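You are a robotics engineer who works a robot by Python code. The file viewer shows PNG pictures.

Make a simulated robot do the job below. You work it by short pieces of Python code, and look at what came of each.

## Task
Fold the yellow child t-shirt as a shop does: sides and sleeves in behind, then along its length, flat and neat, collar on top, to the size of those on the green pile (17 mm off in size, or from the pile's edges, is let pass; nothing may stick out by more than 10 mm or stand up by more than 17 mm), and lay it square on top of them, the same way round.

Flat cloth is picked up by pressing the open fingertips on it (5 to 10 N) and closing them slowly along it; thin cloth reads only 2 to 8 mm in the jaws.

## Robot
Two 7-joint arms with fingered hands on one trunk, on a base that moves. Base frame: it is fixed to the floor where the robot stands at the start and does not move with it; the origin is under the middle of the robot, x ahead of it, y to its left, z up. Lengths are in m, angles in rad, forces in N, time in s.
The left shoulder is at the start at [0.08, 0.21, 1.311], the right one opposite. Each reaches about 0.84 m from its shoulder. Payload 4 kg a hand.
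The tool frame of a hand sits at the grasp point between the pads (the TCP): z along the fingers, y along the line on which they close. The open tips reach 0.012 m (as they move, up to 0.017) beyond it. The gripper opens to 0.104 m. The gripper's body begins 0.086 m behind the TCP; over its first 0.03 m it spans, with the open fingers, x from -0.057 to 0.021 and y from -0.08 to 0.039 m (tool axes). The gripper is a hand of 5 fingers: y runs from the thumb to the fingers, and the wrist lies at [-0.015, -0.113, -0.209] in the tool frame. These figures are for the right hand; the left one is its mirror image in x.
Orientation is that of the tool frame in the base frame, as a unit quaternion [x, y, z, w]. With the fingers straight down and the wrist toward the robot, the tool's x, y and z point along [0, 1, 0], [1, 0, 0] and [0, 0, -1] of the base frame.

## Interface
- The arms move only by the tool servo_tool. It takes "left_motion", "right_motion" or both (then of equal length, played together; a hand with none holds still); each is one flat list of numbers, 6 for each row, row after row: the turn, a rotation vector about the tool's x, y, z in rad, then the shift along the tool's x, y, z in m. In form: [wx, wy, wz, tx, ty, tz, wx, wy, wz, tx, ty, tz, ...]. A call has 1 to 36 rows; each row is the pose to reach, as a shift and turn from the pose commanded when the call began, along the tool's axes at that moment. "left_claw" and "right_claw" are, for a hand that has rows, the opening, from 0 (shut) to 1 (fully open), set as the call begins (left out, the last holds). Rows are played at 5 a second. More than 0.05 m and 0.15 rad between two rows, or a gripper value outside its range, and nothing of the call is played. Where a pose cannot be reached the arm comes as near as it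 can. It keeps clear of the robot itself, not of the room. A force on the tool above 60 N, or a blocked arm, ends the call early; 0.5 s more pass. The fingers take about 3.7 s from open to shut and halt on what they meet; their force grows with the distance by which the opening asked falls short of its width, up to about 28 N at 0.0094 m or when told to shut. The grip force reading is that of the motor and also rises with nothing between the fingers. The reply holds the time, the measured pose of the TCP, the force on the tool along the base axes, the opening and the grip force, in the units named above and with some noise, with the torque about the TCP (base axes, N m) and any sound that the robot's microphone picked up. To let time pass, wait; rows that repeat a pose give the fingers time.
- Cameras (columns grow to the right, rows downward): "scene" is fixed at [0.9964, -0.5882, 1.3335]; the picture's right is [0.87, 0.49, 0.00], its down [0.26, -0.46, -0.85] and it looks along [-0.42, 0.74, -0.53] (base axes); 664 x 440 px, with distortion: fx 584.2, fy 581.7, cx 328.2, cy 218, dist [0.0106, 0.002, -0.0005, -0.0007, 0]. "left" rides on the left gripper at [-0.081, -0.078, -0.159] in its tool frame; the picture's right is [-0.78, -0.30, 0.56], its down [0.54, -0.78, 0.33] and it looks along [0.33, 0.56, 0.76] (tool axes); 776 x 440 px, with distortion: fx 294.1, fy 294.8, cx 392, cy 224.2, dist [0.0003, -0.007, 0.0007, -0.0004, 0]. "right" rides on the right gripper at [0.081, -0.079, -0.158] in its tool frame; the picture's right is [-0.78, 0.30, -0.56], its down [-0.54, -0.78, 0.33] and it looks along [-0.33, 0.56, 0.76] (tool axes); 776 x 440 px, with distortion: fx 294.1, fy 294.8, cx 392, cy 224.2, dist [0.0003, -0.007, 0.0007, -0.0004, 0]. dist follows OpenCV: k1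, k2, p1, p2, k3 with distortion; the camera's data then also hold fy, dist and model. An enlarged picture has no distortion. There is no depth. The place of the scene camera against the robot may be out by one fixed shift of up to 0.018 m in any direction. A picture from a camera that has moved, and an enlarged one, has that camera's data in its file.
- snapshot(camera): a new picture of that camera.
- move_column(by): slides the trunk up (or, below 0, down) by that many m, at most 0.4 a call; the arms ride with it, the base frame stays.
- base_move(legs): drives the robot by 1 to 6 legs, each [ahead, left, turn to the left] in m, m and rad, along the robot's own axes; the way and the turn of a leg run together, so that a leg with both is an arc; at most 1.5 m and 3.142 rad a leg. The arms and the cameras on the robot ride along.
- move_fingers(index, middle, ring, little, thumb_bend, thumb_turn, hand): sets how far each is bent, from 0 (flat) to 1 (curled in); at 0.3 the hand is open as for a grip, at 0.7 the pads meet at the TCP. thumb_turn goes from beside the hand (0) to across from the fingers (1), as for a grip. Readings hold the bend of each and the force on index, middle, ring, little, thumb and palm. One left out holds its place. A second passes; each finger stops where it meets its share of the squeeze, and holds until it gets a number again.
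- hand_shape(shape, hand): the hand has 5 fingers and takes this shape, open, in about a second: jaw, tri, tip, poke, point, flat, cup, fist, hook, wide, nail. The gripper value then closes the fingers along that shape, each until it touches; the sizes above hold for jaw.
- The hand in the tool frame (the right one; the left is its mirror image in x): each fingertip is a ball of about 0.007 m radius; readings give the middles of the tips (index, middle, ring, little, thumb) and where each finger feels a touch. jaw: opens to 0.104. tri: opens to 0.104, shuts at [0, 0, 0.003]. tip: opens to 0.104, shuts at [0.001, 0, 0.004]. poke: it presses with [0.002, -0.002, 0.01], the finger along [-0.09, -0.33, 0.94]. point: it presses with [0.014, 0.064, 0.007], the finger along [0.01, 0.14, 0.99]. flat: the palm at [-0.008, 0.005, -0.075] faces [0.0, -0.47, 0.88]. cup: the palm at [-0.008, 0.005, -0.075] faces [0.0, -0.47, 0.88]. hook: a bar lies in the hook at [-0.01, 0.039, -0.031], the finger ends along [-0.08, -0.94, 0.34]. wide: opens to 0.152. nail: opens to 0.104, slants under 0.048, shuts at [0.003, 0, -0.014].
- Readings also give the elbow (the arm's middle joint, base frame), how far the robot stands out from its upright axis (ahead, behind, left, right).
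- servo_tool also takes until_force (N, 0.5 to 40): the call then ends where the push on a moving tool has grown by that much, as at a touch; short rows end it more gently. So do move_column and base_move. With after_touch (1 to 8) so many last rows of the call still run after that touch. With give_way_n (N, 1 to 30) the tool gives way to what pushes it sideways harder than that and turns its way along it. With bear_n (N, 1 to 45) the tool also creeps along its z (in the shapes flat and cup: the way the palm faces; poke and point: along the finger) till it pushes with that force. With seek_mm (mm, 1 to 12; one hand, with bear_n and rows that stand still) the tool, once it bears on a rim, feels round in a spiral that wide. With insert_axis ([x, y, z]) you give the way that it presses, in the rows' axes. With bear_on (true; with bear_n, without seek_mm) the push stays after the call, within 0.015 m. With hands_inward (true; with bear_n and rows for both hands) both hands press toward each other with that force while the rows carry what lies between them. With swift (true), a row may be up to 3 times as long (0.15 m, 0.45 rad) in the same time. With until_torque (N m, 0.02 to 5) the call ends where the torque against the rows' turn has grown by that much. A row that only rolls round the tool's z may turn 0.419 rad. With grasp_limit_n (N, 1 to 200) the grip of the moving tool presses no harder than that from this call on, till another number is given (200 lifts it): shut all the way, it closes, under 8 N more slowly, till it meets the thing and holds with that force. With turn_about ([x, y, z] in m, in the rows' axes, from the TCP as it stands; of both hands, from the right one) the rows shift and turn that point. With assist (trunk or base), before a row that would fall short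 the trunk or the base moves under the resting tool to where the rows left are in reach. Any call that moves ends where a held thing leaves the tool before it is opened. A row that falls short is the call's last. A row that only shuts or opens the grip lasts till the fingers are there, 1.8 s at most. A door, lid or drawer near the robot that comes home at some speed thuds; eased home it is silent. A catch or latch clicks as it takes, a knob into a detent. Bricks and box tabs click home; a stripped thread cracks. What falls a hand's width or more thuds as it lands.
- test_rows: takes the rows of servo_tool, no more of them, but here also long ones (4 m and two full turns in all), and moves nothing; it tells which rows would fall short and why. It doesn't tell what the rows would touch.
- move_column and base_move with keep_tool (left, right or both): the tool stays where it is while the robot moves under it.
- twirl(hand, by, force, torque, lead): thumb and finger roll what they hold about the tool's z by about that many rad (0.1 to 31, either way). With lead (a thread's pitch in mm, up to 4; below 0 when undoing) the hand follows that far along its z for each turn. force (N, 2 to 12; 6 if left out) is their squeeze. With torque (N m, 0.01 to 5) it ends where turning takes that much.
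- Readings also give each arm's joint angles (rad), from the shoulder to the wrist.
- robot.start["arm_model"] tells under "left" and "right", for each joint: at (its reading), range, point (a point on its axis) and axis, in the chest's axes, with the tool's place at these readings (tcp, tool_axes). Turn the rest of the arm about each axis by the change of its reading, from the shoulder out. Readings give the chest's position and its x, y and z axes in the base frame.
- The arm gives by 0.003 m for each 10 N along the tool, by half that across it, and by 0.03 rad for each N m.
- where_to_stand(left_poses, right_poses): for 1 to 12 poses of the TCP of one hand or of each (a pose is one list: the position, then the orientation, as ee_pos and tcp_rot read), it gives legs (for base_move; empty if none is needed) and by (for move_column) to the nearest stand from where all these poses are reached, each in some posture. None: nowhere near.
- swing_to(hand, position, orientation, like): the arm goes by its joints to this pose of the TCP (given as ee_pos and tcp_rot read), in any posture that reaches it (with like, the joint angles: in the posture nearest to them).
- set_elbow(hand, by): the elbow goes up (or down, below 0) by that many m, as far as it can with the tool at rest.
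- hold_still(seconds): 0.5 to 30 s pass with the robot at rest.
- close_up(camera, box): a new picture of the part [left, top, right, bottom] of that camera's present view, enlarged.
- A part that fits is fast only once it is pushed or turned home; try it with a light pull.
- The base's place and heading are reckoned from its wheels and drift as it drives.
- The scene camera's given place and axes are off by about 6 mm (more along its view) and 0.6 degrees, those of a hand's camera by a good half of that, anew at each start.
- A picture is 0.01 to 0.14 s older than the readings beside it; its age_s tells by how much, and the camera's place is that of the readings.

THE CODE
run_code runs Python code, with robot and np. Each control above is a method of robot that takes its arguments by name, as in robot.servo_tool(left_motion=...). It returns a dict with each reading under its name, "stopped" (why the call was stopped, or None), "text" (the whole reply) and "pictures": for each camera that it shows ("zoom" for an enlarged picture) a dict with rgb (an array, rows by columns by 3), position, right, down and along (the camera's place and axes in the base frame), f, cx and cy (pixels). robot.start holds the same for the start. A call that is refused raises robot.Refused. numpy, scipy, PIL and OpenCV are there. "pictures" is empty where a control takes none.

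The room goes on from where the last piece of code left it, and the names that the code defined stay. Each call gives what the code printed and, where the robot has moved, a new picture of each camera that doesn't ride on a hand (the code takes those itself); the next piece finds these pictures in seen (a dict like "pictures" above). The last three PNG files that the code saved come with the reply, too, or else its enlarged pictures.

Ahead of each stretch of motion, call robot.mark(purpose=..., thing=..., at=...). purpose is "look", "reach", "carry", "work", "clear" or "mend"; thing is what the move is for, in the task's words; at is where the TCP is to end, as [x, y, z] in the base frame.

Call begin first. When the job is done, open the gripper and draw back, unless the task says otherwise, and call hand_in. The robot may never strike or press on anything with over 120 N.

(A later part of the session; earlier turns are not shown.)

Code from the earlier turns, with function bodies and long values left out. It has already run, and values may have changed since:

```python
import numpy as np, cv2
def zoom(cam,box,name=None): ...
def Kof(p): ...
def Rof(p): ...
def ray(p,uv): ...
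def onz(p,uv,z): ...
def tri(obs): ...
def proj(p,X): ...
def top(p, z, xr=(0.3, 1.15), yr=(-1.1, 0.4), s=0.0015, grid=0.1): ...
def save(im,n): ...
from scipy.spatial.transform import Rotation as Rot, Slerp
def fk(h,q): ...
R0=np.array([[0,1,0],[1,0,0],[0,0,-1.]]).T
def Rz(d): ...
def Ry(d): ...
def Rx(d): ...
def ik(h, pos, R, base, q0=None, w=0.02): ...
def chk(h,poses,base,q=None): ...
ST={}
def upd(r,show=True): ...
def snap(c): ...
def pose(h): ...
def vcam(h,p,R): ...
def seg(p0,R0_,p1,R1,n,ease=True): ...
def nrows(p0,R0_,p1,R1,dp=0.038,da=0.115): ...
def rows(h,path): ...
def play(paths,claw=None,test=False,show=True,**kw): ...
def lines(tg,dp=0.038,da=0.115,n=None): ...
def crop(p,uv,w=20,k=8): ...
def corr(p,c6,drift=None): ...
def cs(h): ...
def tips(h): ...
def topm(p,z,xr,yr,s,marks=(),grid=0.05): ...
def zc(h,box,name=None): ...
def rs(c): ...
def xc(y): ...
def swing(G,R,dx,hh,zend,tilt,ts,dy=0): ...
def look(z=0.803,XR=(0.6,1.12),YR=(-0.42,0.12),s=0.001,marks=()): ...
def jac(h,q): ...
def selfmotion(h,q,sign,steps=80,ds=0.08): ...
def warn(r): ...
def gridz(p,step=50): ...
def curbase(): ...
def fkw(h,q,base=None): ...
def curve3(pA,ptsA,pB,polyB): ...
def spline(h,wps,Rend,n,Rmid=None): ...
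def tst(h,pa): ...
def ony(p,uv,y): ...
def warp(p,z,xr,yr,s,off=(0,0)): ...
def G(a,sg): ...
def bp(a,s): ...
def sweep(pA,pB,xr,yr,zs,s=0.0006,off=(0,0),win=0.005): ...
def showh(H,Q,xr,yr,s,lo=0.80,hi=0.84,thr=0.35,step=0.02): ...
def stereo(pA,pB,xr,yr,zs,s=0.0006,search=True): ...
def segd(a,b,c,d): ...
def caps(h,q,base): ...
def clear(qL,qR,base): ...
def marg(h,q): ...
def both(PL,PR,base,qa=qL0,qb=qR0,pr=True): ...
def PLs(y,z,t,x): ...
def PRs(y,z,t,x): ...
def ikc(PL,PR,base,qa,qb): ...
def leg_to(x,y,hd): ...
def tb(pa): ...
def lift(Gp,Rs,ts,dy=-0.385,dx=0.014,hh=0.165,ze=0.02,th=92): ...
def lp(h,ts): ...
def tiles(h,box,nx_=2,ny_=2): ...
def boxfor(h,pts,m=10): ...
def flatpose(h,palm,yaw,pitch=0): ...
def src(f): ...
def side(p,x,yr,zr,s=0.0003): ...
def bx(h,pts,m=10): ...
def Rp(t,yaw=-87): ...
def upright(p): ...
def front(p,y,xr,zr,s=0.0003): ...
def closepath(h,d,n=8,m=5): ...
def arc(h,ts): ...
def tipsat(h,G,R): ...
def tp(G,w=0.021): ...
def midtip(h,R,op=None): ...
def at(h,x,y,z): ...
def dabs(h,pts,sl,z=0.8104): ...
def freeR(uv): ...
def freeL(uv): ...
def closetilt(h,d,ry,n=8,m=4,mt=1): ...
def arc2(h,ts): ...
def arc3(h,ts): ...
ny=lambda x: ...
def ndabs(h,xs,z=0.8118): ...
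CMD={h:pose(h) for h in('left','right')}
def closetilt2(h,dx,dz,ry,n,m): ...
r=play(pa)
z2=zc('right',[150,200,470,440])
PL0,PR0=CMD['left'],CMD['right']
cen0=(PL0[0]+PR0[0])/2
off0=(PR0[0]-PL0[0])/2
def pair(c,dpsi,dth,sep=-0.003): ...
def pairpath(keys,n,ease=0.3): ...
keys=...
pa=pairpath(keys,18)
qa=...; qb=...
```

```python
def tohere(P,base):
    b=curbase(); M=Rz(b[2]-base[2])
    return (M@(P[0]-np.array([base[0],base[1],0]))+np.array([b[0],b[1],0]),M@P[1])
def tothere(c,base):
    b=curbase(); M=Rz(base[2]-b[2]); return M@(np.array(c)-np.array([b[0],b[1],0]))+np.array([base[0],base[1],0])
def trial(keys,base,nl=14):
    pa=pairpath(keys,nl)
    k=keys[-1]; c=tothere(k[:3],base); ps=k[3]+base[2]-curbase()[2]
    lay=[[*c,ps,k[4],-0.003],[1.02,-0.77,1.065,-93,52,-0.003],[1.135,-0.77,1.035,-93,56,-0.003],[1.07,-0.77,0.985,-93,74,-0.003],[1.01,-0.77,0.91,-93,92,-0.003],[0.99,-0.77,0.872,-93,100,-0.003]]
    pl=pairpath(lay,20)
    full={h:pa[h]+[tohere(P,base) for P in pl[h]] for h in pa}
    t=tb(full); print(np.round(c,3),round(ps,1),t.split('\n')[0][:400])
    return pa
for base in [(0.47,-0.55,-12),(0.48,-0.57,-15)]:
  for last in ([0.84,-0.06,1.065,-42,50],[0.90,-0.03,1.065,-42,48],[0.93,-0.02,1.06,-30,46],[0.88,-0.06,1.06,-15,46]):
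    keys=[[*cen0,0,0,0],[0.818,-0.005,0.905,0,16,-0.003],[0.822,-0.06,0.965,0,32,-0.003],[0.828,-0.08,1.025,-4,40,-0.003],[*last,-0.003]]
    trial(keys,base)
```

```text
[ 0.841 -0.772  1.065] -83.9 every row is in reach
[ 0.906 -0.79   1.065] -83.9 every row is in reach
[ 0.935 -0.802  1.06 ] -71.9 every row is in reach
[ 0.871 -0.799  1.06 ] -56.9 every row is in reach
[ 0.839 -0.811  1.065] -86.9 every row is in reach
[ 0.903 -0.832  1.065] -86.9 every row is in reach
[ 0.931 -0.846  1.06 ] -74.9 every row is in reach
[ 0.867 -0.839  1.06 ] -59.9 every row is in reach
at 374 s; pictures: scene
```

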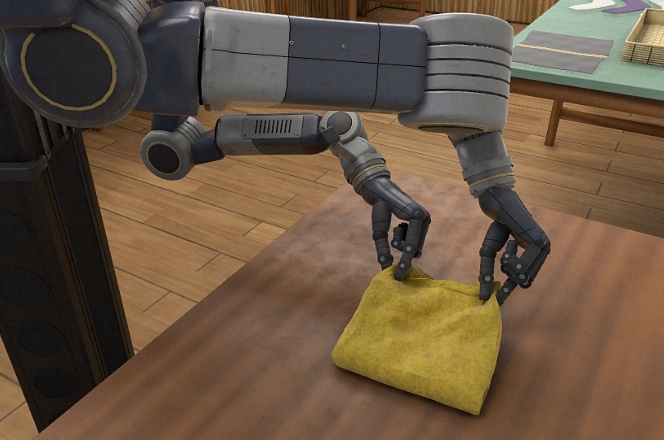

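```python
keys=[[*cen0,0,0,0],[0.818,-0.005,0.905,0,16,-0.003],[0.822,-0.06,0.968,0,34,-0.003]]
pa=pairpath(keys,7)
r=play(pa); warn(r)
print(ST['left_fingertips'],ST['right_fingertips'])
A=cs('left');B=cs('right')
save(np.vstack([A['rgb'],B['rgb']]),'a.png'); zoom('scene',[280,180,580,440],'b.png')
```

```text
t 378.2 stopped: None
  left [0.7526, -0.0693, 0.9672] F [-0.6, -0.9, 0.5] open 0.0 grip 10.6 elbow [0.45, 0.055, 0.92] ff [0.0, 0.0, 0.0, 0.0, 0.1, 0.0]
  right [0.8907, -0.0537, 0.9681] F [1.0, 1.2, -0.5] open 0.0 grip 4.5 elbow [0.876, -0.362, 1.266] ff [0.0, 0.0, 0.0, 0.0, 0.1, 0.1]
   left off target [-0.0005 -0.0017 -0.0008] 0.009
   right off target [-0.0002 -0.0013  0.0001] 0.004
[]
[[-0.0017, 0.0083, 0.0055], [0.0086, -0.0031, -0.058], [0.0248, -0.0039, -0.0667], [0.0371, -0.0048, -0.0711], [-0.002, -0.005, 0.0039]] [[0.0026, 0.005, 0.0053], [-0.0079, -0.0018, -0.0562], [-0.0249, -0.0046, -0.064], [-0.0364, -0.0073, -0.0691], [-0.0023, -0.0121, 0.0037]]
at 379 s; pictures: scene, a.png, b.png
```

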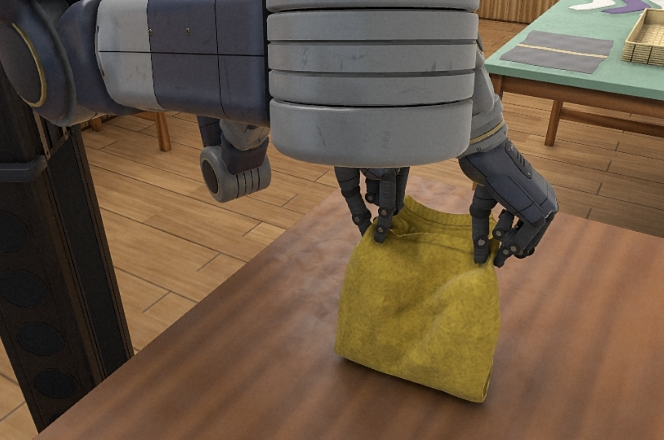

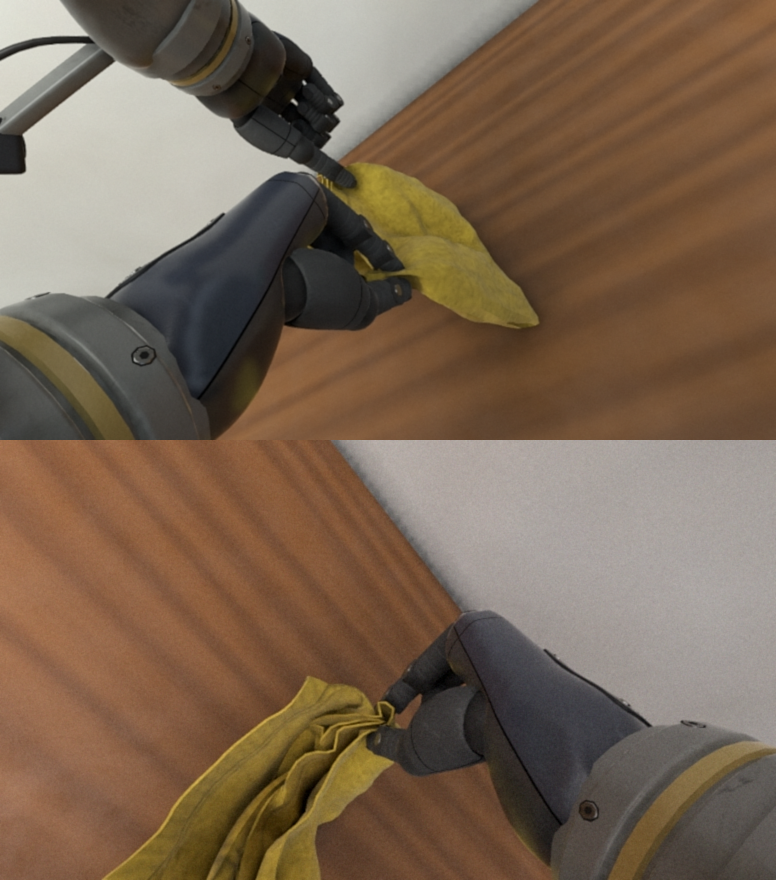

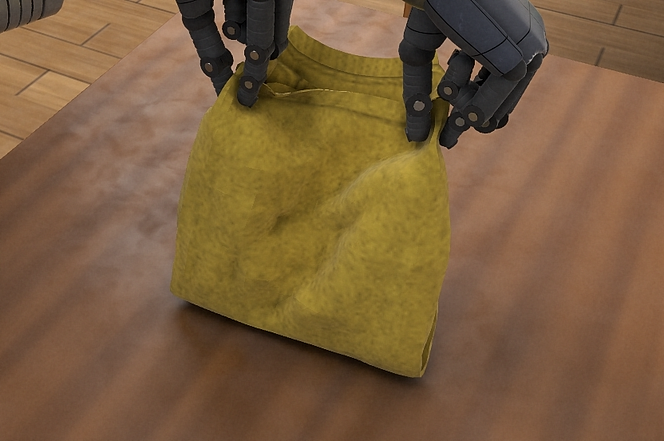

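```python
keys=[[0.822,-0.06,0.968,0,34,-0.003],[0.828,-0.078,1.025,-3,41,-0.003],[0.90,-0.025,1.065,-42,48,-0.003]]
pa=pairpath(keys,12,ease=0.5); print(tb(pa).split('\n')[0])
r=play(pa); warn(r)
print(ST['left_fingertips'][0],ST['left_fingertips'][4],ST['right_fingertips'][0],ST['right_fingertips'][4])
A=cs('left');B=cs('right')
save(np.vstack([A['rgb'],B['rgb']]),'a.png')
print(ST['left_joint angles'],ST['right_joint angles'],leg_to(0.47,-0.55,-12))
```

```text
every row is in reach
t 382.8 stopped: None
  left [0.843, 0.0169, 1.0656] F [-1.7, -1.3, 1.0] open 0.0 grip 9.9 elbow [0.59, 0.074, 0.997] ff [0.0, 0.0, 0.0, 0.0, 0.0, 0.1]
  right [0.9559, -0.0642, 1.0651] F [0.1, -0.3, 0.0] open 0.0 grip 4.5 elbow [0.872, -0.375, 1.268] ff [0.1, 0.0, 0.0, 0.0, 0.0, 0.0]
   left off target [-0.0008  0.0015  0.0006] 0.005
   right off target [-0.0003  0.0012  0.0001] 0.007
[]
[-0.0023, 0.0089, 0.0046] [-0.002, -0.005, 0.0039] [0.0026, 0.005, 0.0053] [-0.0031, -0.0117, 0.0045]
[-0.538, 0.841, 0.087, 1.751, 0.403, -1.916, -0.656] [0.766, 1.768, -1.464, 1.815, 1.229, -1.714, 2.11] [-0.0074067777243291884, -0.418886919073322, -0.7304395102393195]
at 383 s; pictures: scene, a.png
```

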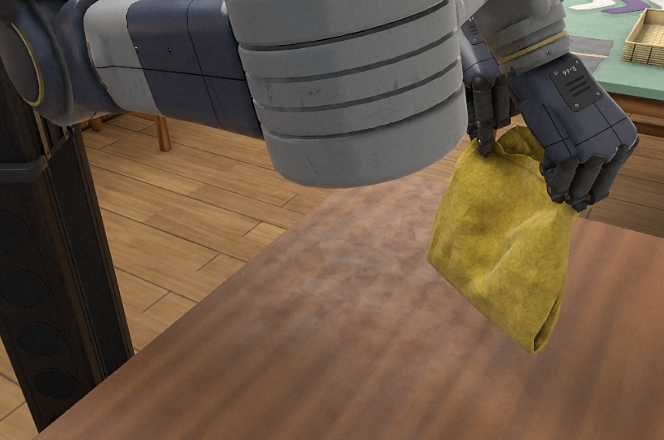

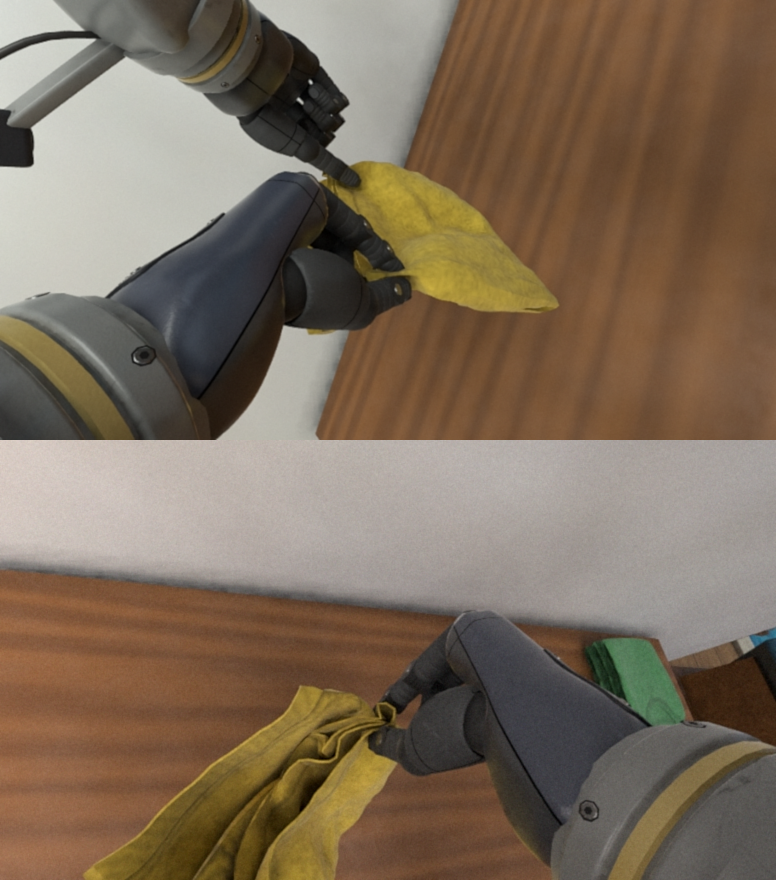

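```python
r=upd(robot.base_move(legs=[leg_to(0.47,-0.55,-12)])); warn(r)
CMD={h:pose(h) for h in('left','right')}
print(curbase(),ST['left_fingertips'][0],ST['left_fingertips'][4],ST['right_fingertips'][0],ST['right_fingertips'][4])
A=cs('left');B=cs('right')
save(np.vstack([A['rgb'],B['rgb']]),'a.png'); print(A['position'],B['position'])
xr,yr=(0.88,1.21),(-0.92,-0.62)
save(np.hstack([top(A,0.848,xr,yr,0.0005,0.02),top(B,0.848,xr,yr,0.0005,0.02)]),'b.png')
```

```text
t 387.1 stopped: None
  left [0.8976, -0.7174, 1.0656] F [-1.8, -1.1, 1.1] open 0.0 grip 9.7 elbow [0.748, -0.507, 0.997] ff [0.0, 0.1, 0.0, 0.0, 0.1, 0.0]
  right [0.9259, -0.8537, 1.065] F [0.2, 0.2, 0.1] open 0.0 grip 5.0 elbow [0.66, -1.03, 1.239] ff [0.0, 0.0, 0.0, 0.0, 0.1, 0.0]
[]
(0.47350000000000003, -0.551, np.float64(-12.146705256773451), 1.2119) [-0.0023, 0.0089, 0.0046] [-0.002, -0.005, 0.0039] [0.0019, 0.0051, 0.0038] [-0.0044, -0.0121, 0.004]
[ 0.7807 -0.629   1.1952] [ 0.9457 -0.788   1.2483]
at 389 s; pictures: scene, a.png, b.png
```

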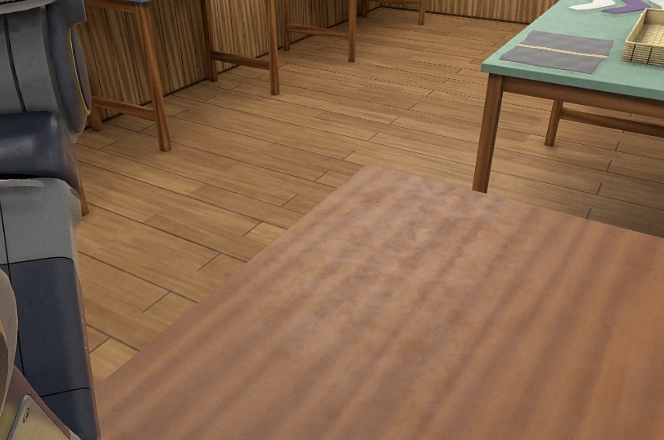

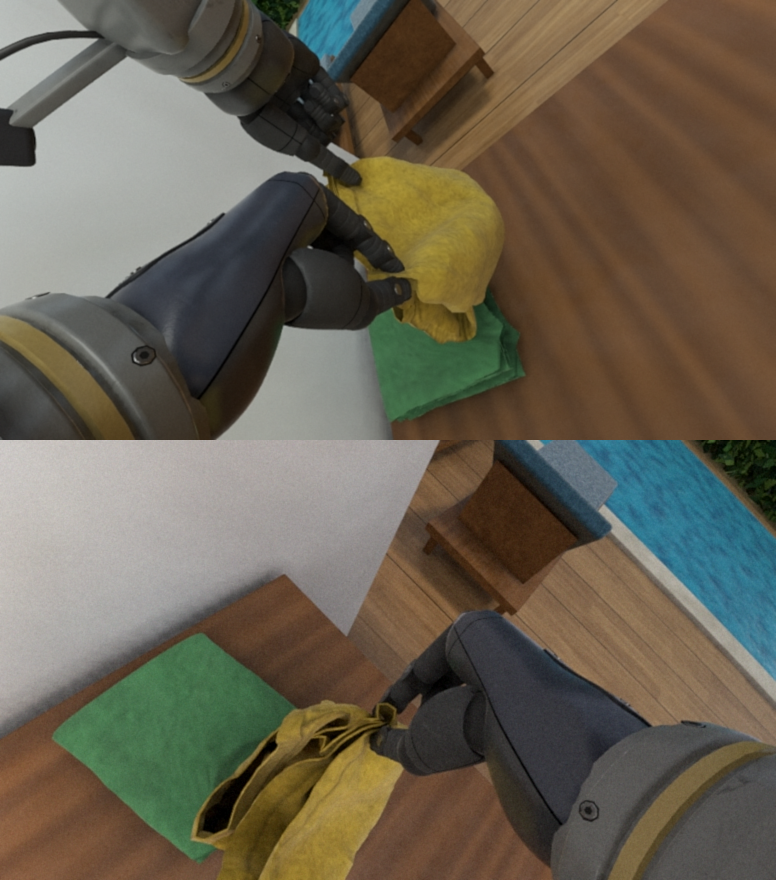

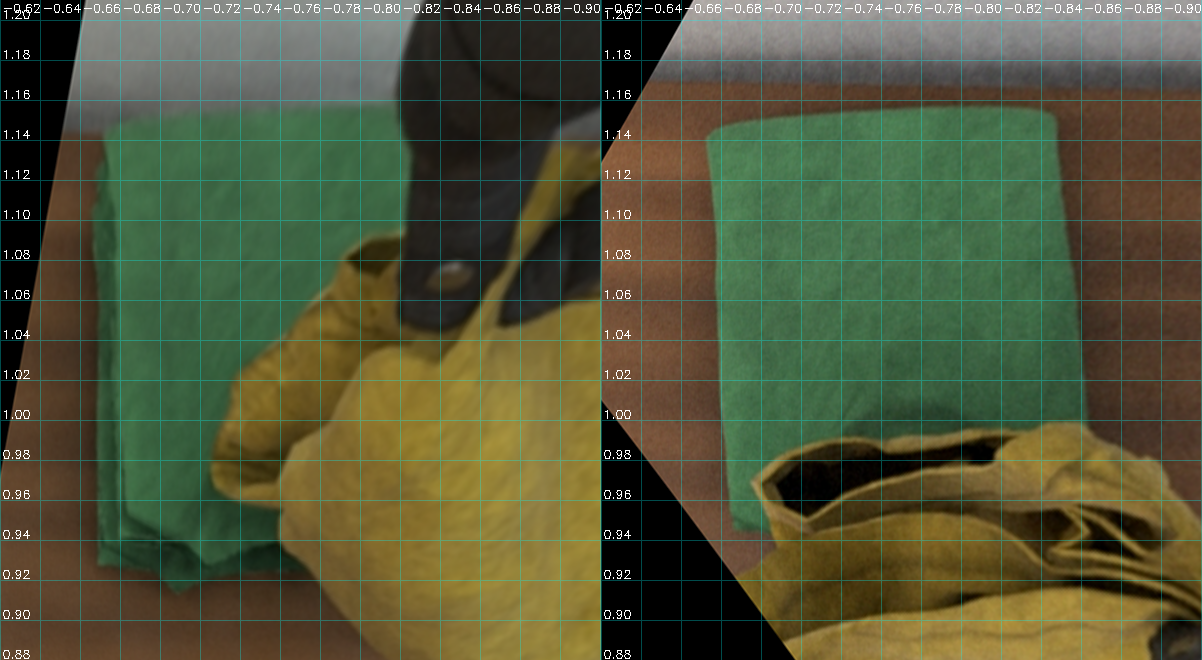

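```python
z1=zc('left',[310,140,570,400]); save(upright(z1),'a.png'); z2=zc('right',[130,230,450,440],'b.png')
```

```text
at 391 s; pictures: a.png, b.png
```

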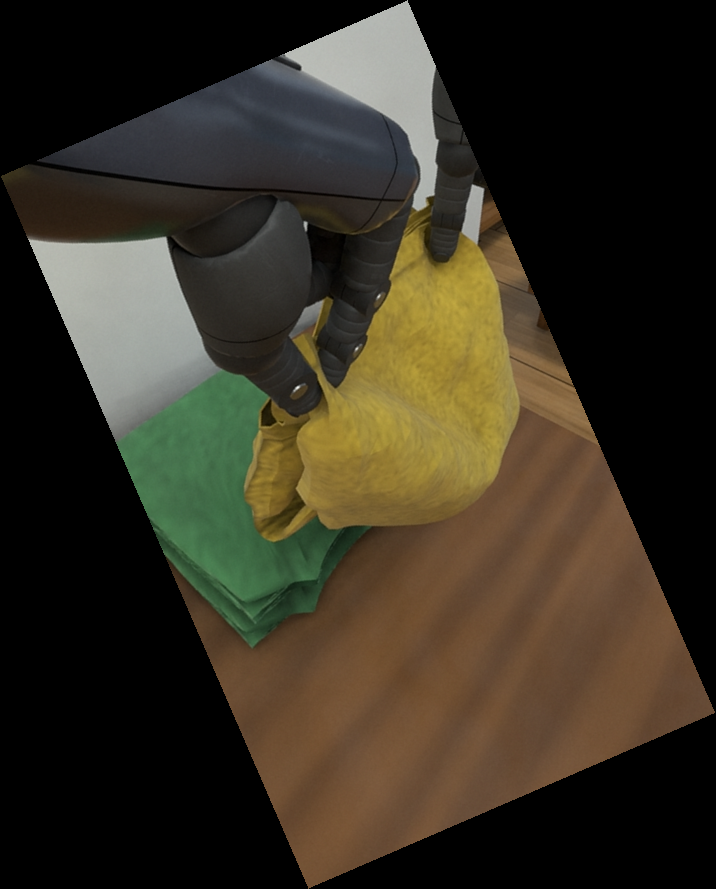

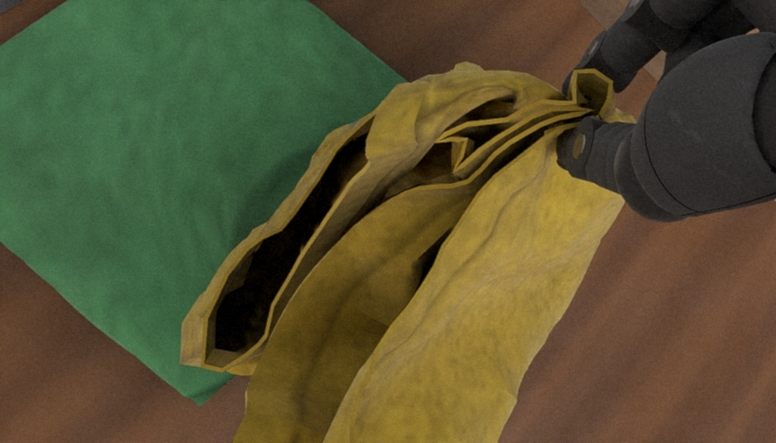

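```python
z1=zc('left',[380,250,520,370],'a.png')
im=z1['rgb'].copy()
for uv,c in (((183,365),(255,0,0)),((207,368),(0,0,255)),((250,375),(255,0,255)),((368,155),(0,255,255))):
    P_=np.array([onz(z2,uv,z) for z in np.arange(0.90,1.10,0.02)])
    U=proj(z1,P_)
    for u,q in zip(U,P_):
        cv2.circle(im,(int(u[0]),int(u[1])),3,c,-1); cv2.putText(im,'%.2f'%q[2],(int(u[0])+3,int(u[1])),0,0.35,c,1)
    print(np.round(P_[[0,3,6]],3).tolist())
save(im,'b.png')
```

```text
[[0.962, -0.705, 0.9], [0.96, -0.719, 0.96], [0.957, -0.733, 1.02]]
[[0.954, -0.71, 0.9], [0.953, -0.723, 0.96], [0.951, -0.736, 1.02]]
[[0.939, -0.718, 0.9], [0.94, -0.73, 0.96], [0.941, -0.742, 1.02]]
[[0.974, -0.814, 0.9], [0.969, -0.809, 0.96], [0.964, -0.805, 1.02]]
at 391 s; pictures: a.png, b.png
```

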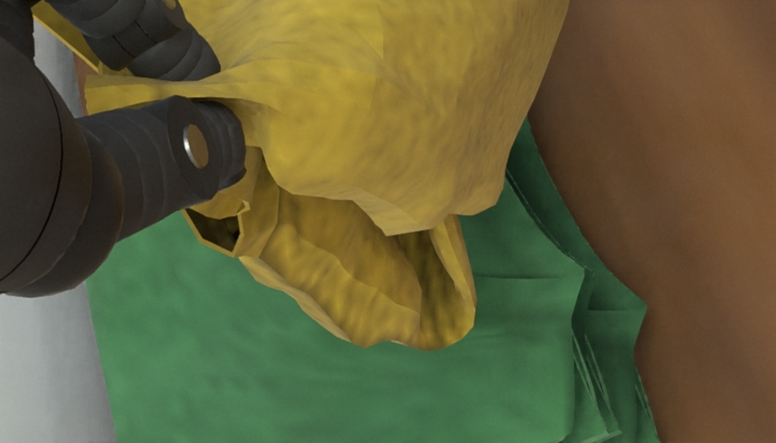

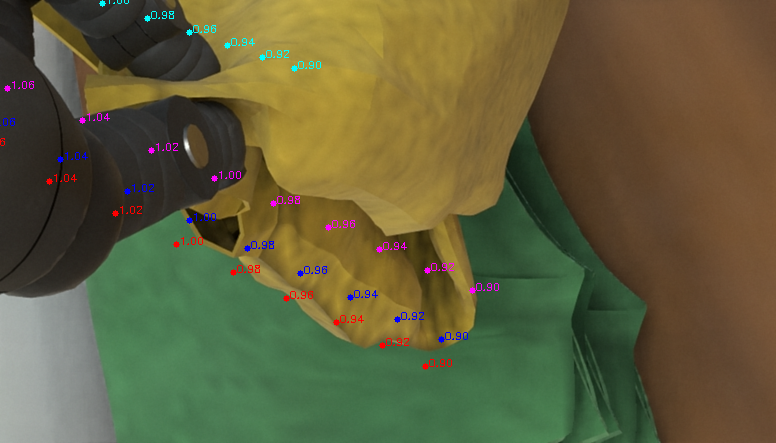

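```python
CMD={h:pose(h) for h in('left','right')}
pR,RRc=CMD['right']; pL,RLc=CMD['left']
TRp=pR+np.array([-0.03,0.02,0.04]); TLp=TRp+np.array([-0.016,0.100,-0.088])
n=7; pa={'left':[],'right':[]}
d0=pL-pR; d1=TLp-TRp
for i in range(1,n+1):
    t=i/n; t=0.5*t+0.5*t*t*(3-2*t); pr=pR+(TRp-pR)*t; d=d0+(d1-d0)*t; d*=(np.linalg.norm(d0)*(1-t)+np.linalg.norm(d1)*t)/np.linalg.norm(d)
    pa['right'].append((pr,RRc)); pa['left'].append((pr+d,Rx(-24*t)@RLc))
print(np.linalg.norm(d0),np.linalg.norm(d1),tb(pa))
qa,qb=np.array(ST['left_joint angles']),np.array(ST['right_joint angles'])
for PLx in (pa['left'][-1],(TLp+[0.02,0.07,0.03],Rz(8)@Rx(-45)@R0),(TLp+[0.025,-0.005,-0.01],Rz(8)@Rx(-45)@R0),(TRp+[-0.02,0.14,0],Rz(8)@Rx(-10)@R0)):
    qa,qb,e,m,c=ikc(PLx,pa['right'][-1],curbase(),qa,qb); print('%.3f %.2f'%(e,m),clear(qa,qb,curbase())[0],np.round(qa,2),np.round(qb,2))
```

```text
0.13920826124910832 0.13416407864998742 every row is in reach
left fingertips at the last pose, as now bent (base frame): [[0.878, -0.746, 1.017], [0.877, -0.704, 1.067], [0.891, -0.697, 1.075], [0.902, -0.692, 1.08], [0.877, -0.733, 1.011]]
right fingertips at the last pose, as now bent (base frame): [[0.899, -0.84, 1.101], [0.877, -0.847, 1.158], [0.859, -0.851, 1.162], [0.847, -0.853, 1.165], [0.888, -0.825, 1.102]]
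0.000 0.23 (np.float64(0.058), 'fing', 'thumb') [ 0.45  0.65 -1.07  1.9   0.97 -0.98 -0.42] [ 0.78  1.89 -1.38  1.88  1.38 -1.78  2.17]
0.000 0.23 (np.float64(0.098), 'cam', 'wrist') [-0.77  0.36  0.25  2.2  -0.16 -1.58  1.03] [ 0.78  1.89 -1.38  1.88  1.38 -1.78  2.17]
0.000 0.23 (np.float64(0.068), 'cam', 'palm') [-0.83  0.36  0.12  1.96 -0.29 -1.37  1.23] [ 0.78  1.89 -1.38  1.88  1.38 -1.78  2.17]
0.000 0.23 (np.float64(-0.04), 'cam', 'wrist') [-1.54  1.28  0.9   1.76 -1.4  -1.6   0.36] [ 0.78  1.89 -1.38  1.88  1.38 -1.78  2.17]
at 391 s; pictures: scene
```

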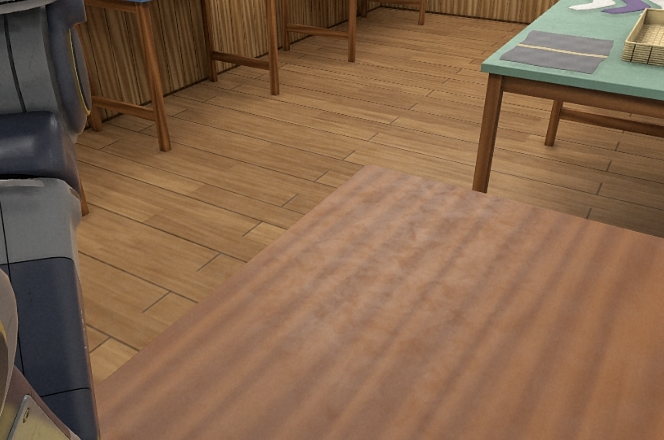

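```python
robot.mark(purpose='mend',thing='yellow t-shirt: slipped near shoulder',at=[float(v) for v in TLp])
r=play(pa); warn(r)
print(ST['left_fingertips'][0],ST['left_fingertips'][4],ST['right_fingertips'][0],ST['right_fingertips'][4])
A=cs('left');B=cs('right')
save(np.vstack([A['rgb'],B['rgb']]),'a.png'); print(A['position'],B['position'])
z1=zc('left',[290,130,590,400]); save(upright(z1),'b.png'); z2=zc('right',[130,230,450,440],'c.png')
```

```text
t 393.3 stopped: None
  left [0.8789, -0.7359, 1.0174] F [-2.9, 0.0, 0.5] open 0.0 grip 9.7 elbow [0.661, -0.439, 0.928] ff [0.1, 0.1, 0.0, 0.0, 0.0, 0.0]
  right [0.8947, -0.8355, 1.1052] F [0.2, -0.3, -1.6] open 0.0 grip 4.6 elbow [0.658, -1.027, 1.268] ff [0.0, 0.0, 0.1, 0.1, 0.0, 0.1]
   left off target [-0.001  -0.0022  0.0004] 0.002
   right off target [-0.0012 -0.0018  0.0002] 0.002
[]
[-0.0023, 0.0089, 0.0046] [-0.002, -0.005, 0.0039] [0.0019, 0.0051, 0.0038] [-0.0044, -0.0121, 0.004]
[ 0.7639 -0.6     1.0982] [ 0.9161 -0.7675  1.2885]
at 397 s; pictures: scene, a.png, b.png, c.png
```

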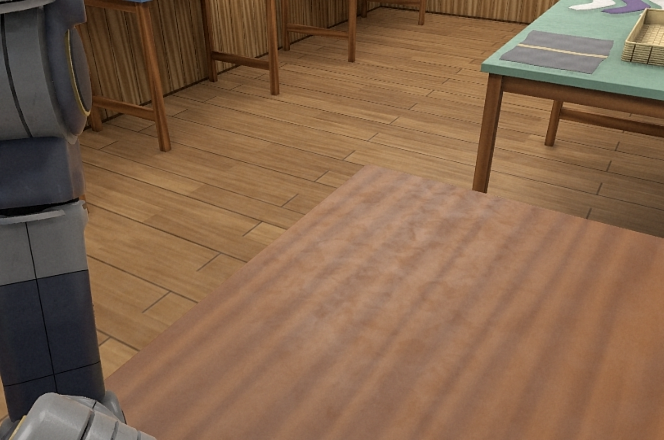

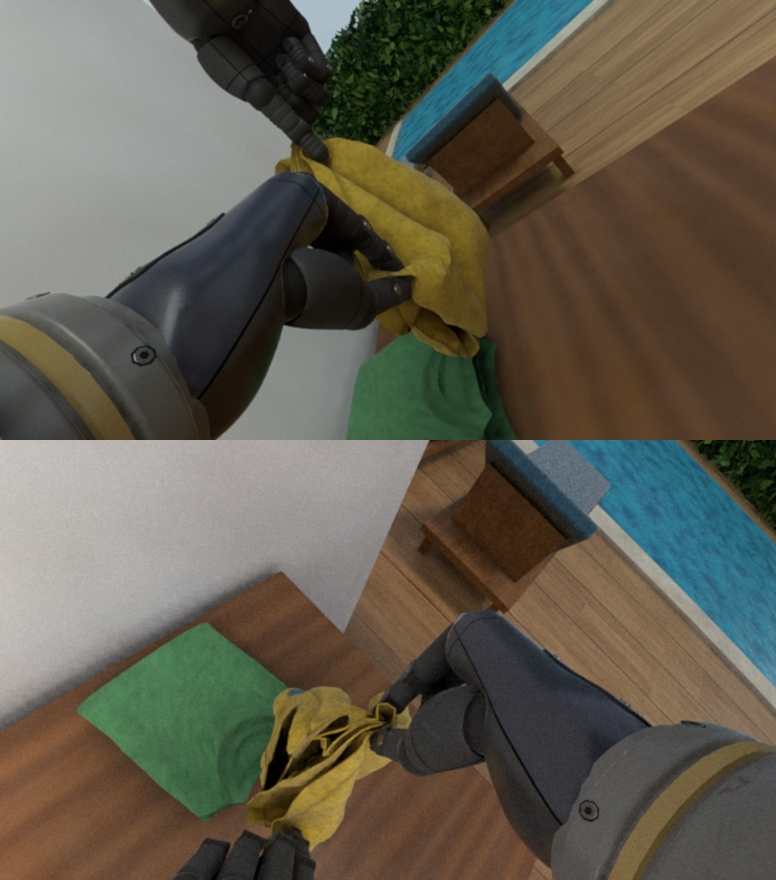

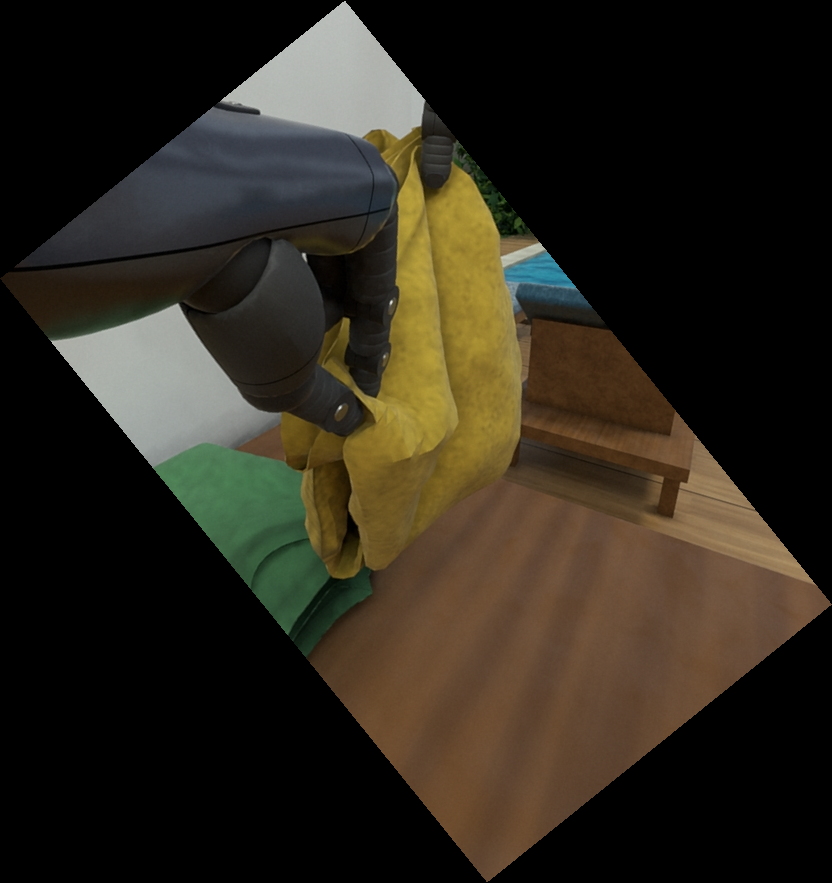

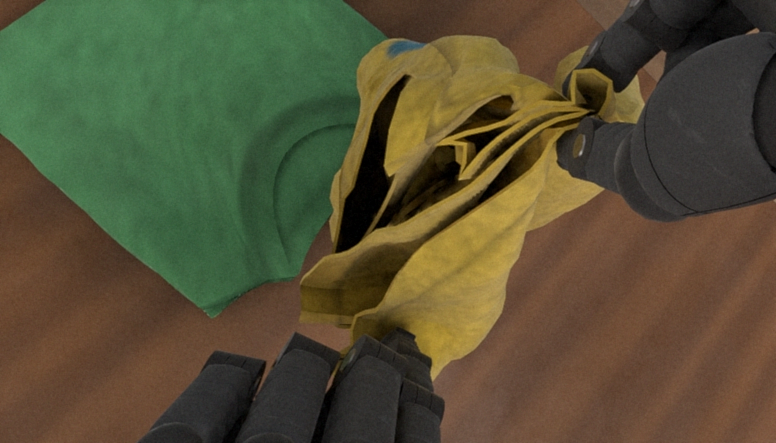

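```python
CMD={h:pose(h) for h in('left','right')}
Pq=pair([0.985,-0.777,1.10],-96,56)
n=8; pa={'left':[],'right':[]}
sl={h:Slerp([0,1],Rot.from_matrix([CMD[h][1],Pq[h][1]])) for h in CMD}
d0=CMD['left'][0]-CMD['right'][0]; d1=Pq['left'][0]-Pq['right'][0]
for i in range(1,n+1):
    t=i/n; t=0.5*t+0.5*t*t*(3-2*t); tt=t**1.8
    pr=CMD['right'][0]+(Pq['right'][0]-CMD['right'][0])*tt; d=d0+(d1-d0)*t; d*=(np.linalg.norm(d0)*(1-t)+np.linalg.norm(d1)*t)/np.linalg.norm(d)
    pa['right'].append((pr,sl['right'](t).as_matrix())); pa['left'].append((pr+d,sl['left'](t).as_matrix()))
lay=[[0.985,-0.777,1.10,-96,56,-0.003],[1.10,-0.777,1.085,-96,62,-0.003],[1.14,-0.777,1.04,-96,64,-0.003],[1.09,-0.777,0.975,-96,76,-0.003],[1.02,-0.777,0.91,-96,92,-0.003],[0.9825,-0.777,0.872,-96,100,-0.003]]
pl=pairpath(lay,20)
print(tb({h:pa[h]+pl[h] for h in pa}))
r=play(pa); warn(r)
print(ST['left_fingertips'][0],ST['left_fingertips'][4],ST['right_fingertips'][0],ST['right_fingertips'][4])
A=cs('left');B=cs('right')
save(np.vstack([A['rgb'],B['rgb']]),'a.png'); print(A['position'],B['position'])
z1=zc('left',[290,130,590,400]); save(upright(z1),'b.png'); z2=zc('right',[130,230,450,440],'c.png')
```

```text
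every row is in reach
left fingertips at the last pose, as now bent (base frame): [[0.984, -0.717, 0.867], [0.936, -0.698, 0.908], [0.937, -0.699, 0.926], [0.938, -0.698, 0.939], [0.986, -0.702, 0.869]]
right fingertips at the last pose, as now bent (base frame): [[0.988, -0.851, 0.872], [0.93, -0.854, 0.89], [0.915, -0.854, 0.878], [0.905, -0.854, 0.869], [0.982, -0.835, 0.866]]
t 398.9 stopped: None
  left [0.9846, -0.7076, 1.1] F [-2.4, 1.1, 1.2] open 0.0 grip 10.1 elbow [0.8039, -0.5, 1.045] ff [0.0, 0.1, 0.0, 0.0, 0.0, 0.0]
  right [0.986, -0.8466, 1.0992] F [-0.2, 1.1, 0.7] open 0.0 grip 4.2 elbow [0.694, -0.999, 1.277] ff [0.0, 0.0, 0.0, 0.1, 0.0, 0.1]
   left off target [-0.0001  0.0001  0.    ] 0.006
   right off target [ 0.0007 -0.0003 -0.0008] 0.006
[]
[-0.0023, 0.0089, 0.0046] [-0.002, -0.005, 0.0039] [0.0019, 0.0051, 0.0038] [-0.0044, -0.0121, 0.004]
[ 0.8724 -0.5955  1.2149] [ 0.9944 -0.784   1.286 ]
at 402 s; pictures: scene, a.png, b.png, c.png
```

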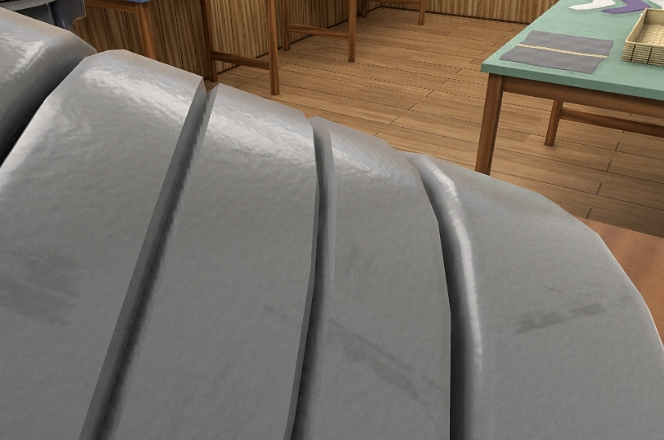

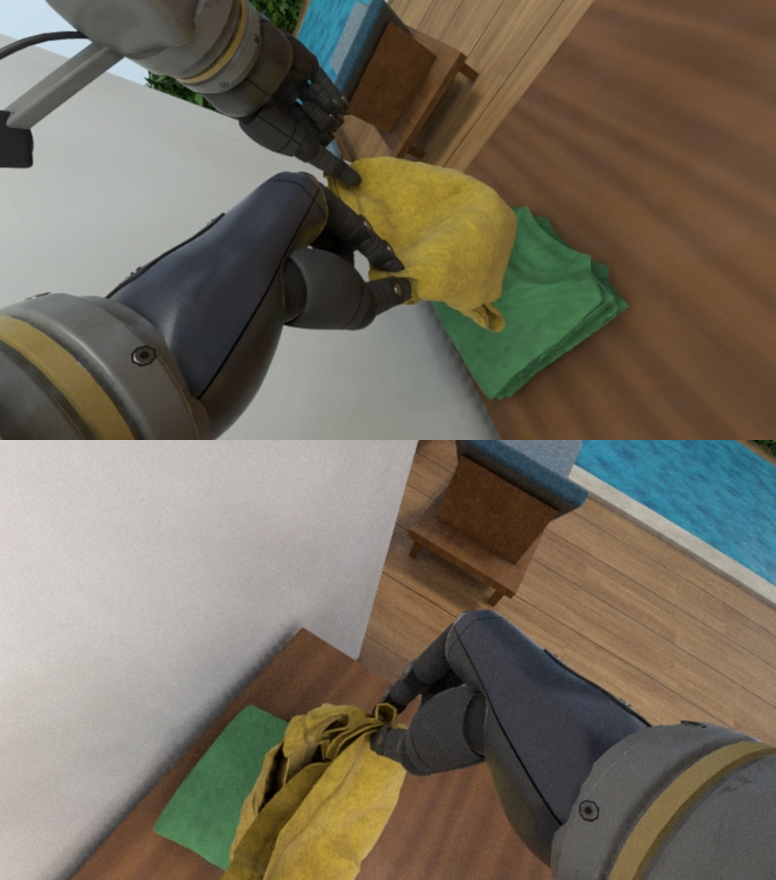

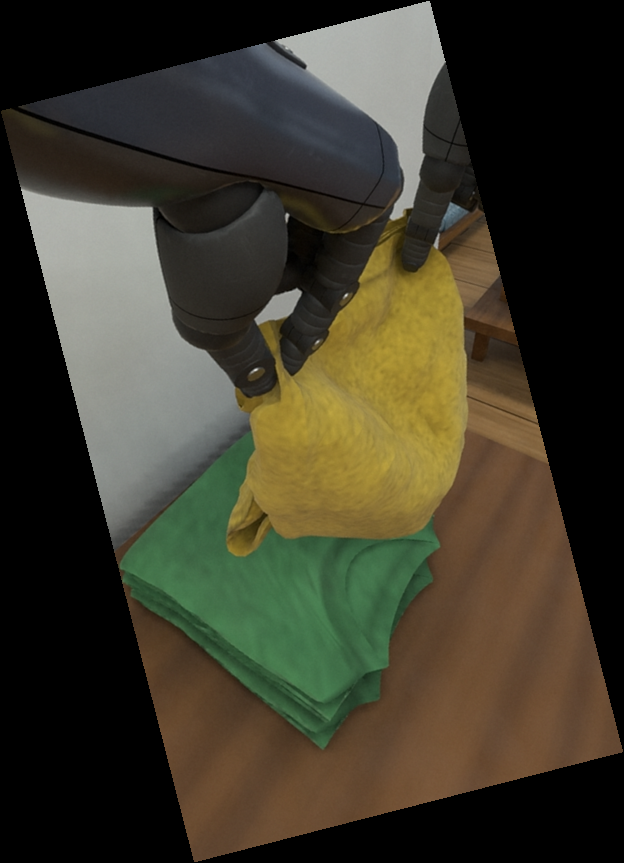

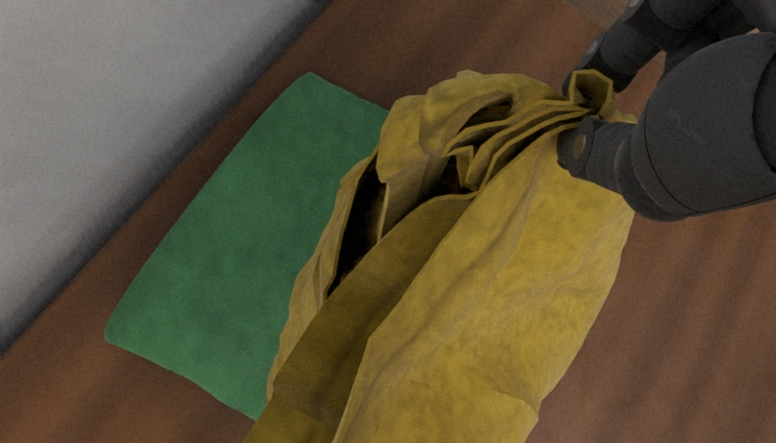

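```python
keys=[[0.985,-0.777,1.10,-96,56,-0.003],[0.93,-0.775,1.085,-88,52,-0.003],[0.885,-0.765,1.07,-76,46,-0.003]]
pa=pairpath(keys,5); print(tb(pa).split('\n')[0])
robot.mark(purpose='mend',thing='yellow t-shirt: back to the table',at=[0.76,-0.38,0.83])
r=play(pa); warn(r)
r=upd(robot.base_move(legs=[leg_to(0.42,-0.48,30)])); warn(r)
CMD={h:pose(h) for h in('left','right')}
print(curbase(),ST['left_fingertips'][0],ST['left_fingertips'][4],ST['right_fingertips'][0],ST['right_fingertips'][4])
A=cs('left');B=cs('right')
save(np.vstack([A['rgb'],B['rgb']]),'a.png')
c=(CMD['left'][0]+CMD['right'][0])/2; d=CMD['right'][0]-CMD['left'][0]; ps=np.degrees(np.arctan2(d[1],d[0]))-6.3; print(c,ps)
keys=[[*c,ps,46,-0.003],[0.83,-0.17,1.055,-12,44,-0.003],[0.825,-0.085,1.025,-6,42,-0.003],[0.825,-0.14,0.975,-6,54,-0.003],[0.825,-0.27,0.90,-6,76,-0.003],[0.825,-0.375,0.84,-6,92,-0.003]]
pa=pairpath(keys,22); print(tb(pa))
```

```text
every row is in reach
t 403.1 stopped: None
  left [0.8612, -0.7001, 1.0693] F [0.3, 0.2, 1.4] open 0.0 grip 10.3 elbow [0.734, -0.501, 0.985] ff [0.0, 0.0, 0.1, 0.1, 0.0, 0.0]
  right [0.9089, -0.8294, 1.0704] F [0.6, -1.4, 0.3] open 0.0 grip 4.5 elbow [0.659, -1.026, 1.268] ff [0.0, 0.0, 0.0, 0.0, 0.0, 0.1]
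   left off target [ 0.0002 -0.0001 -0.0007] 0.003
   right off target [-0.0001  0.0006  0.0004] 0.009
[]
t 407.1 stopped: None
  left [0.8038, -0.3254, 1.0697] F [-0.5, -1.0, 0.3] open 0.0 grip 9.9 elbow [0.577, -0.267, 0.985] ff [0.0, 0.1, 0.0, 0.0, 0.0, 0.0]
  right [0.927, -0.3878, 1.0707] F [-1.4, 2.2, -1.3] open 0.0 grip 4.3 elbow [0.883, -0.699, 1.242] ff [0.0, 0.1, 0.1, 0.1, 0.0, 0.1]
[]
(0.4186, -0.4814, np.float64(30.939720937064457), 1.2116) [-0.0023, 0.0078, 0.005] [-0.0015, -0.0061, 0.0042] [0.0019, 0.0051, 0.0038] [-0.0016, -0.0127, 0.004]
[ 0.8654 -0.3566  1.0702] -33.16191784440265
every row is in reach
left fingertips at the last pose, as now bent (base frame): [[0.764, -0.375, 0.835], [0.746, -0.417, 0.883], [0.747, -0.413, 0.9], [0.746, -0.41, 0.912], [0.75, -0.372, 0.837]]
right fingertips at the last pose, as now bent (base frame): [[0.899, -0.371, 0.839], [0.902, -0.426, 0.865], [0.902, -0.443, 0.856], [0.902, -0.454, 0.849], [0.882, -0.376, 0.836]]
at 409 s; pictures: scene, a.png
```

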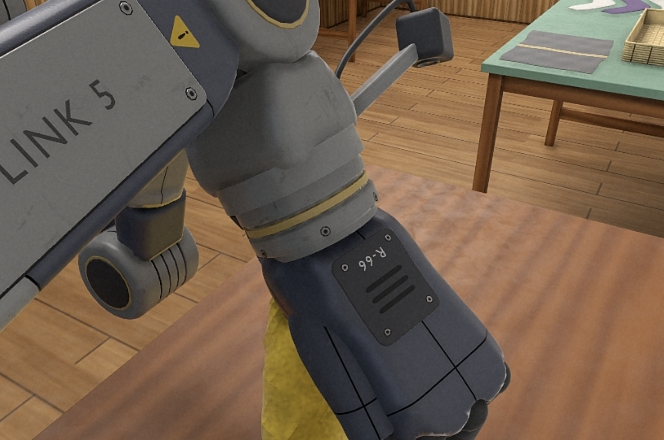

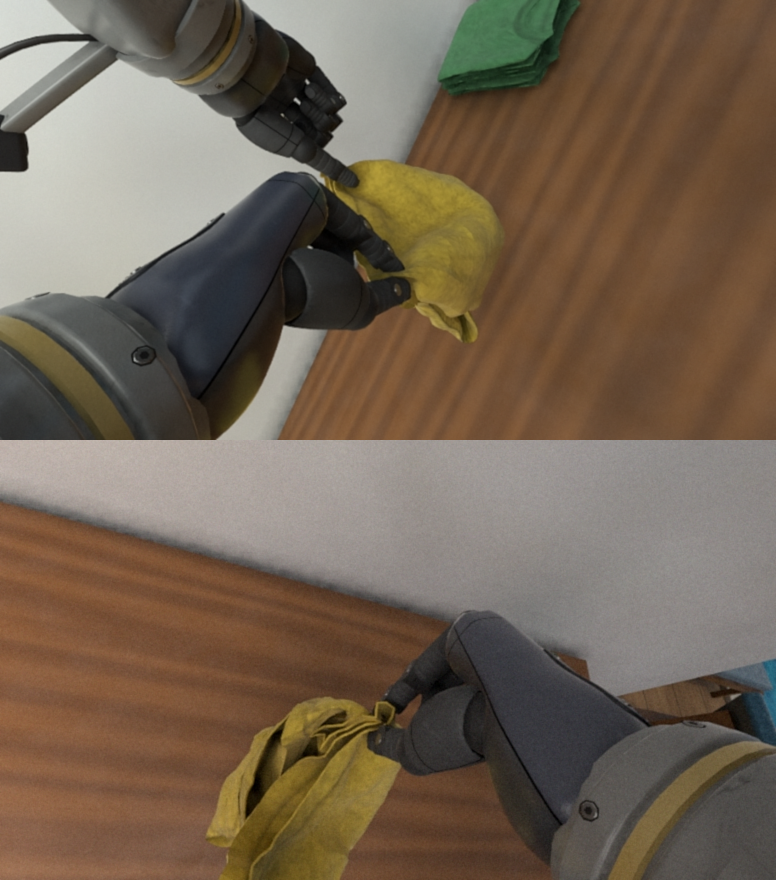

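```python
S=robot.snapshot(camera='scene')
from PIL import Image
Image.fromarray(S['pictures']['scene']['rgb']).save('a_scene.png')
L=robot.snapshot(camera='left'); Image.fromarray(L['pictures']['left']['rgb']).save('a_left.png')
Rr=robot.snapshot(camera='right'); Image.fromarray(Rr['pictures']['right']['rgb']).save('a_right.png')
print(L['text'][:1500])
```

```text
taken
at 409 s; pictures: a_scene.png, a_left.png, a_right.png
```

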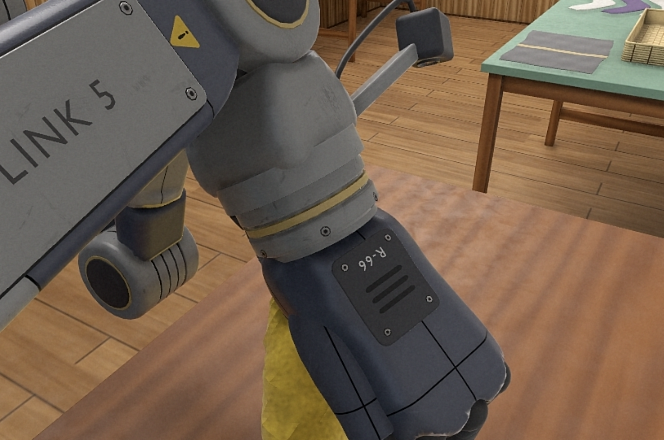

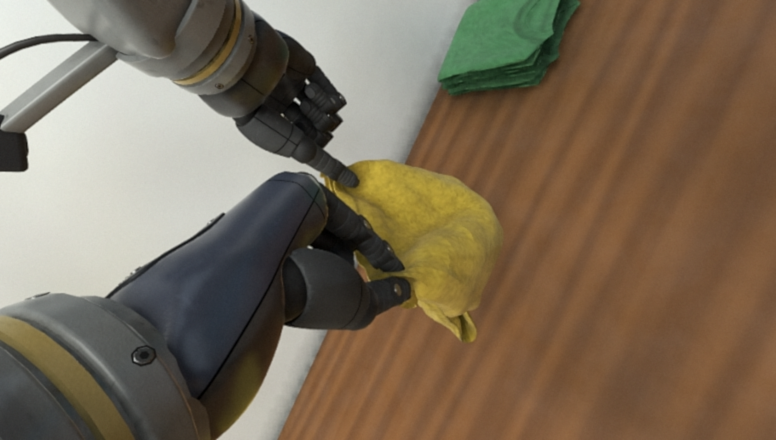

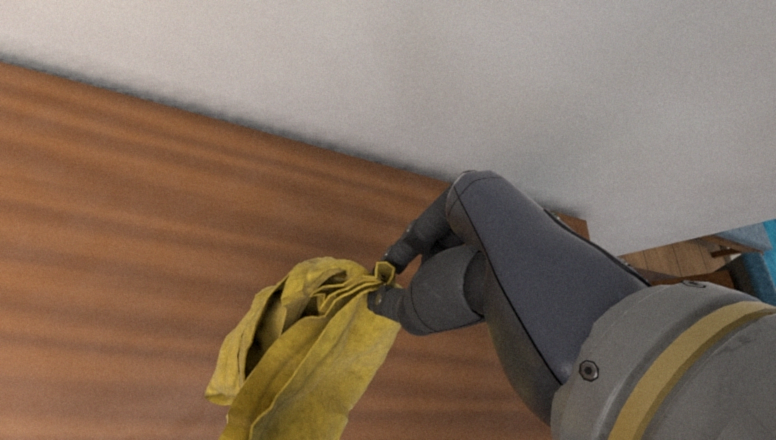

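```python
print(len(pa['left']), np.round(pa['left'][0][0],3), np.round(pa['left'][-1][0],3), np.round(pa['right'][-1][0],3))
print({h:np.round(CMD[h][0],3) for h in CMD})
robot.mark(purpose='mend',thing='yellow t-shirt',at=[float(v) for v in pa['right'][-1][0]])
r=play(pa)
for cam in ('left','right'):
    Image.fromarray(robot.snapshot(camera=cam)['pictures'][cam]['rgb']).save(f'a_{cam}.png')
```

```text
22 [ 0.797 -0.309  1.07 ] [ 0.756 -0.375  0.84 ] [ 0.894 -0.375  0.84 ]
{'left': array([ 0.804, -0.325,  1.07 ]), 'right': array([ 0.927, -0.388,  1.071])}
t 414.9 stopped: None
  left [0.7551, -0.3755, 0.8403] F [0.0, 3.6, 1.6] open 0.0 grip 9.9 elbow [0.458, -0.262, 0.921] ff [0.1, 0.0, 0.1, 0.1, 0.0, 0.1]
  right [0.8945, -0.3764, 0.8403] F [-2.4, 1.5, 0.0] open 0.0 grip 4.2 elbow [0.709, -0.841, 1.04] ff [0.0, 0.1, 0.1, 0.1, 0.0, 0.0]
   left off target [-0.0006 -0.0002  0.0003] 0.006
   right off target [ 0.0002 -0.0017  0.0003] 0.005
at 417 s; pictures: scene, a_left.png, a_right.png
```

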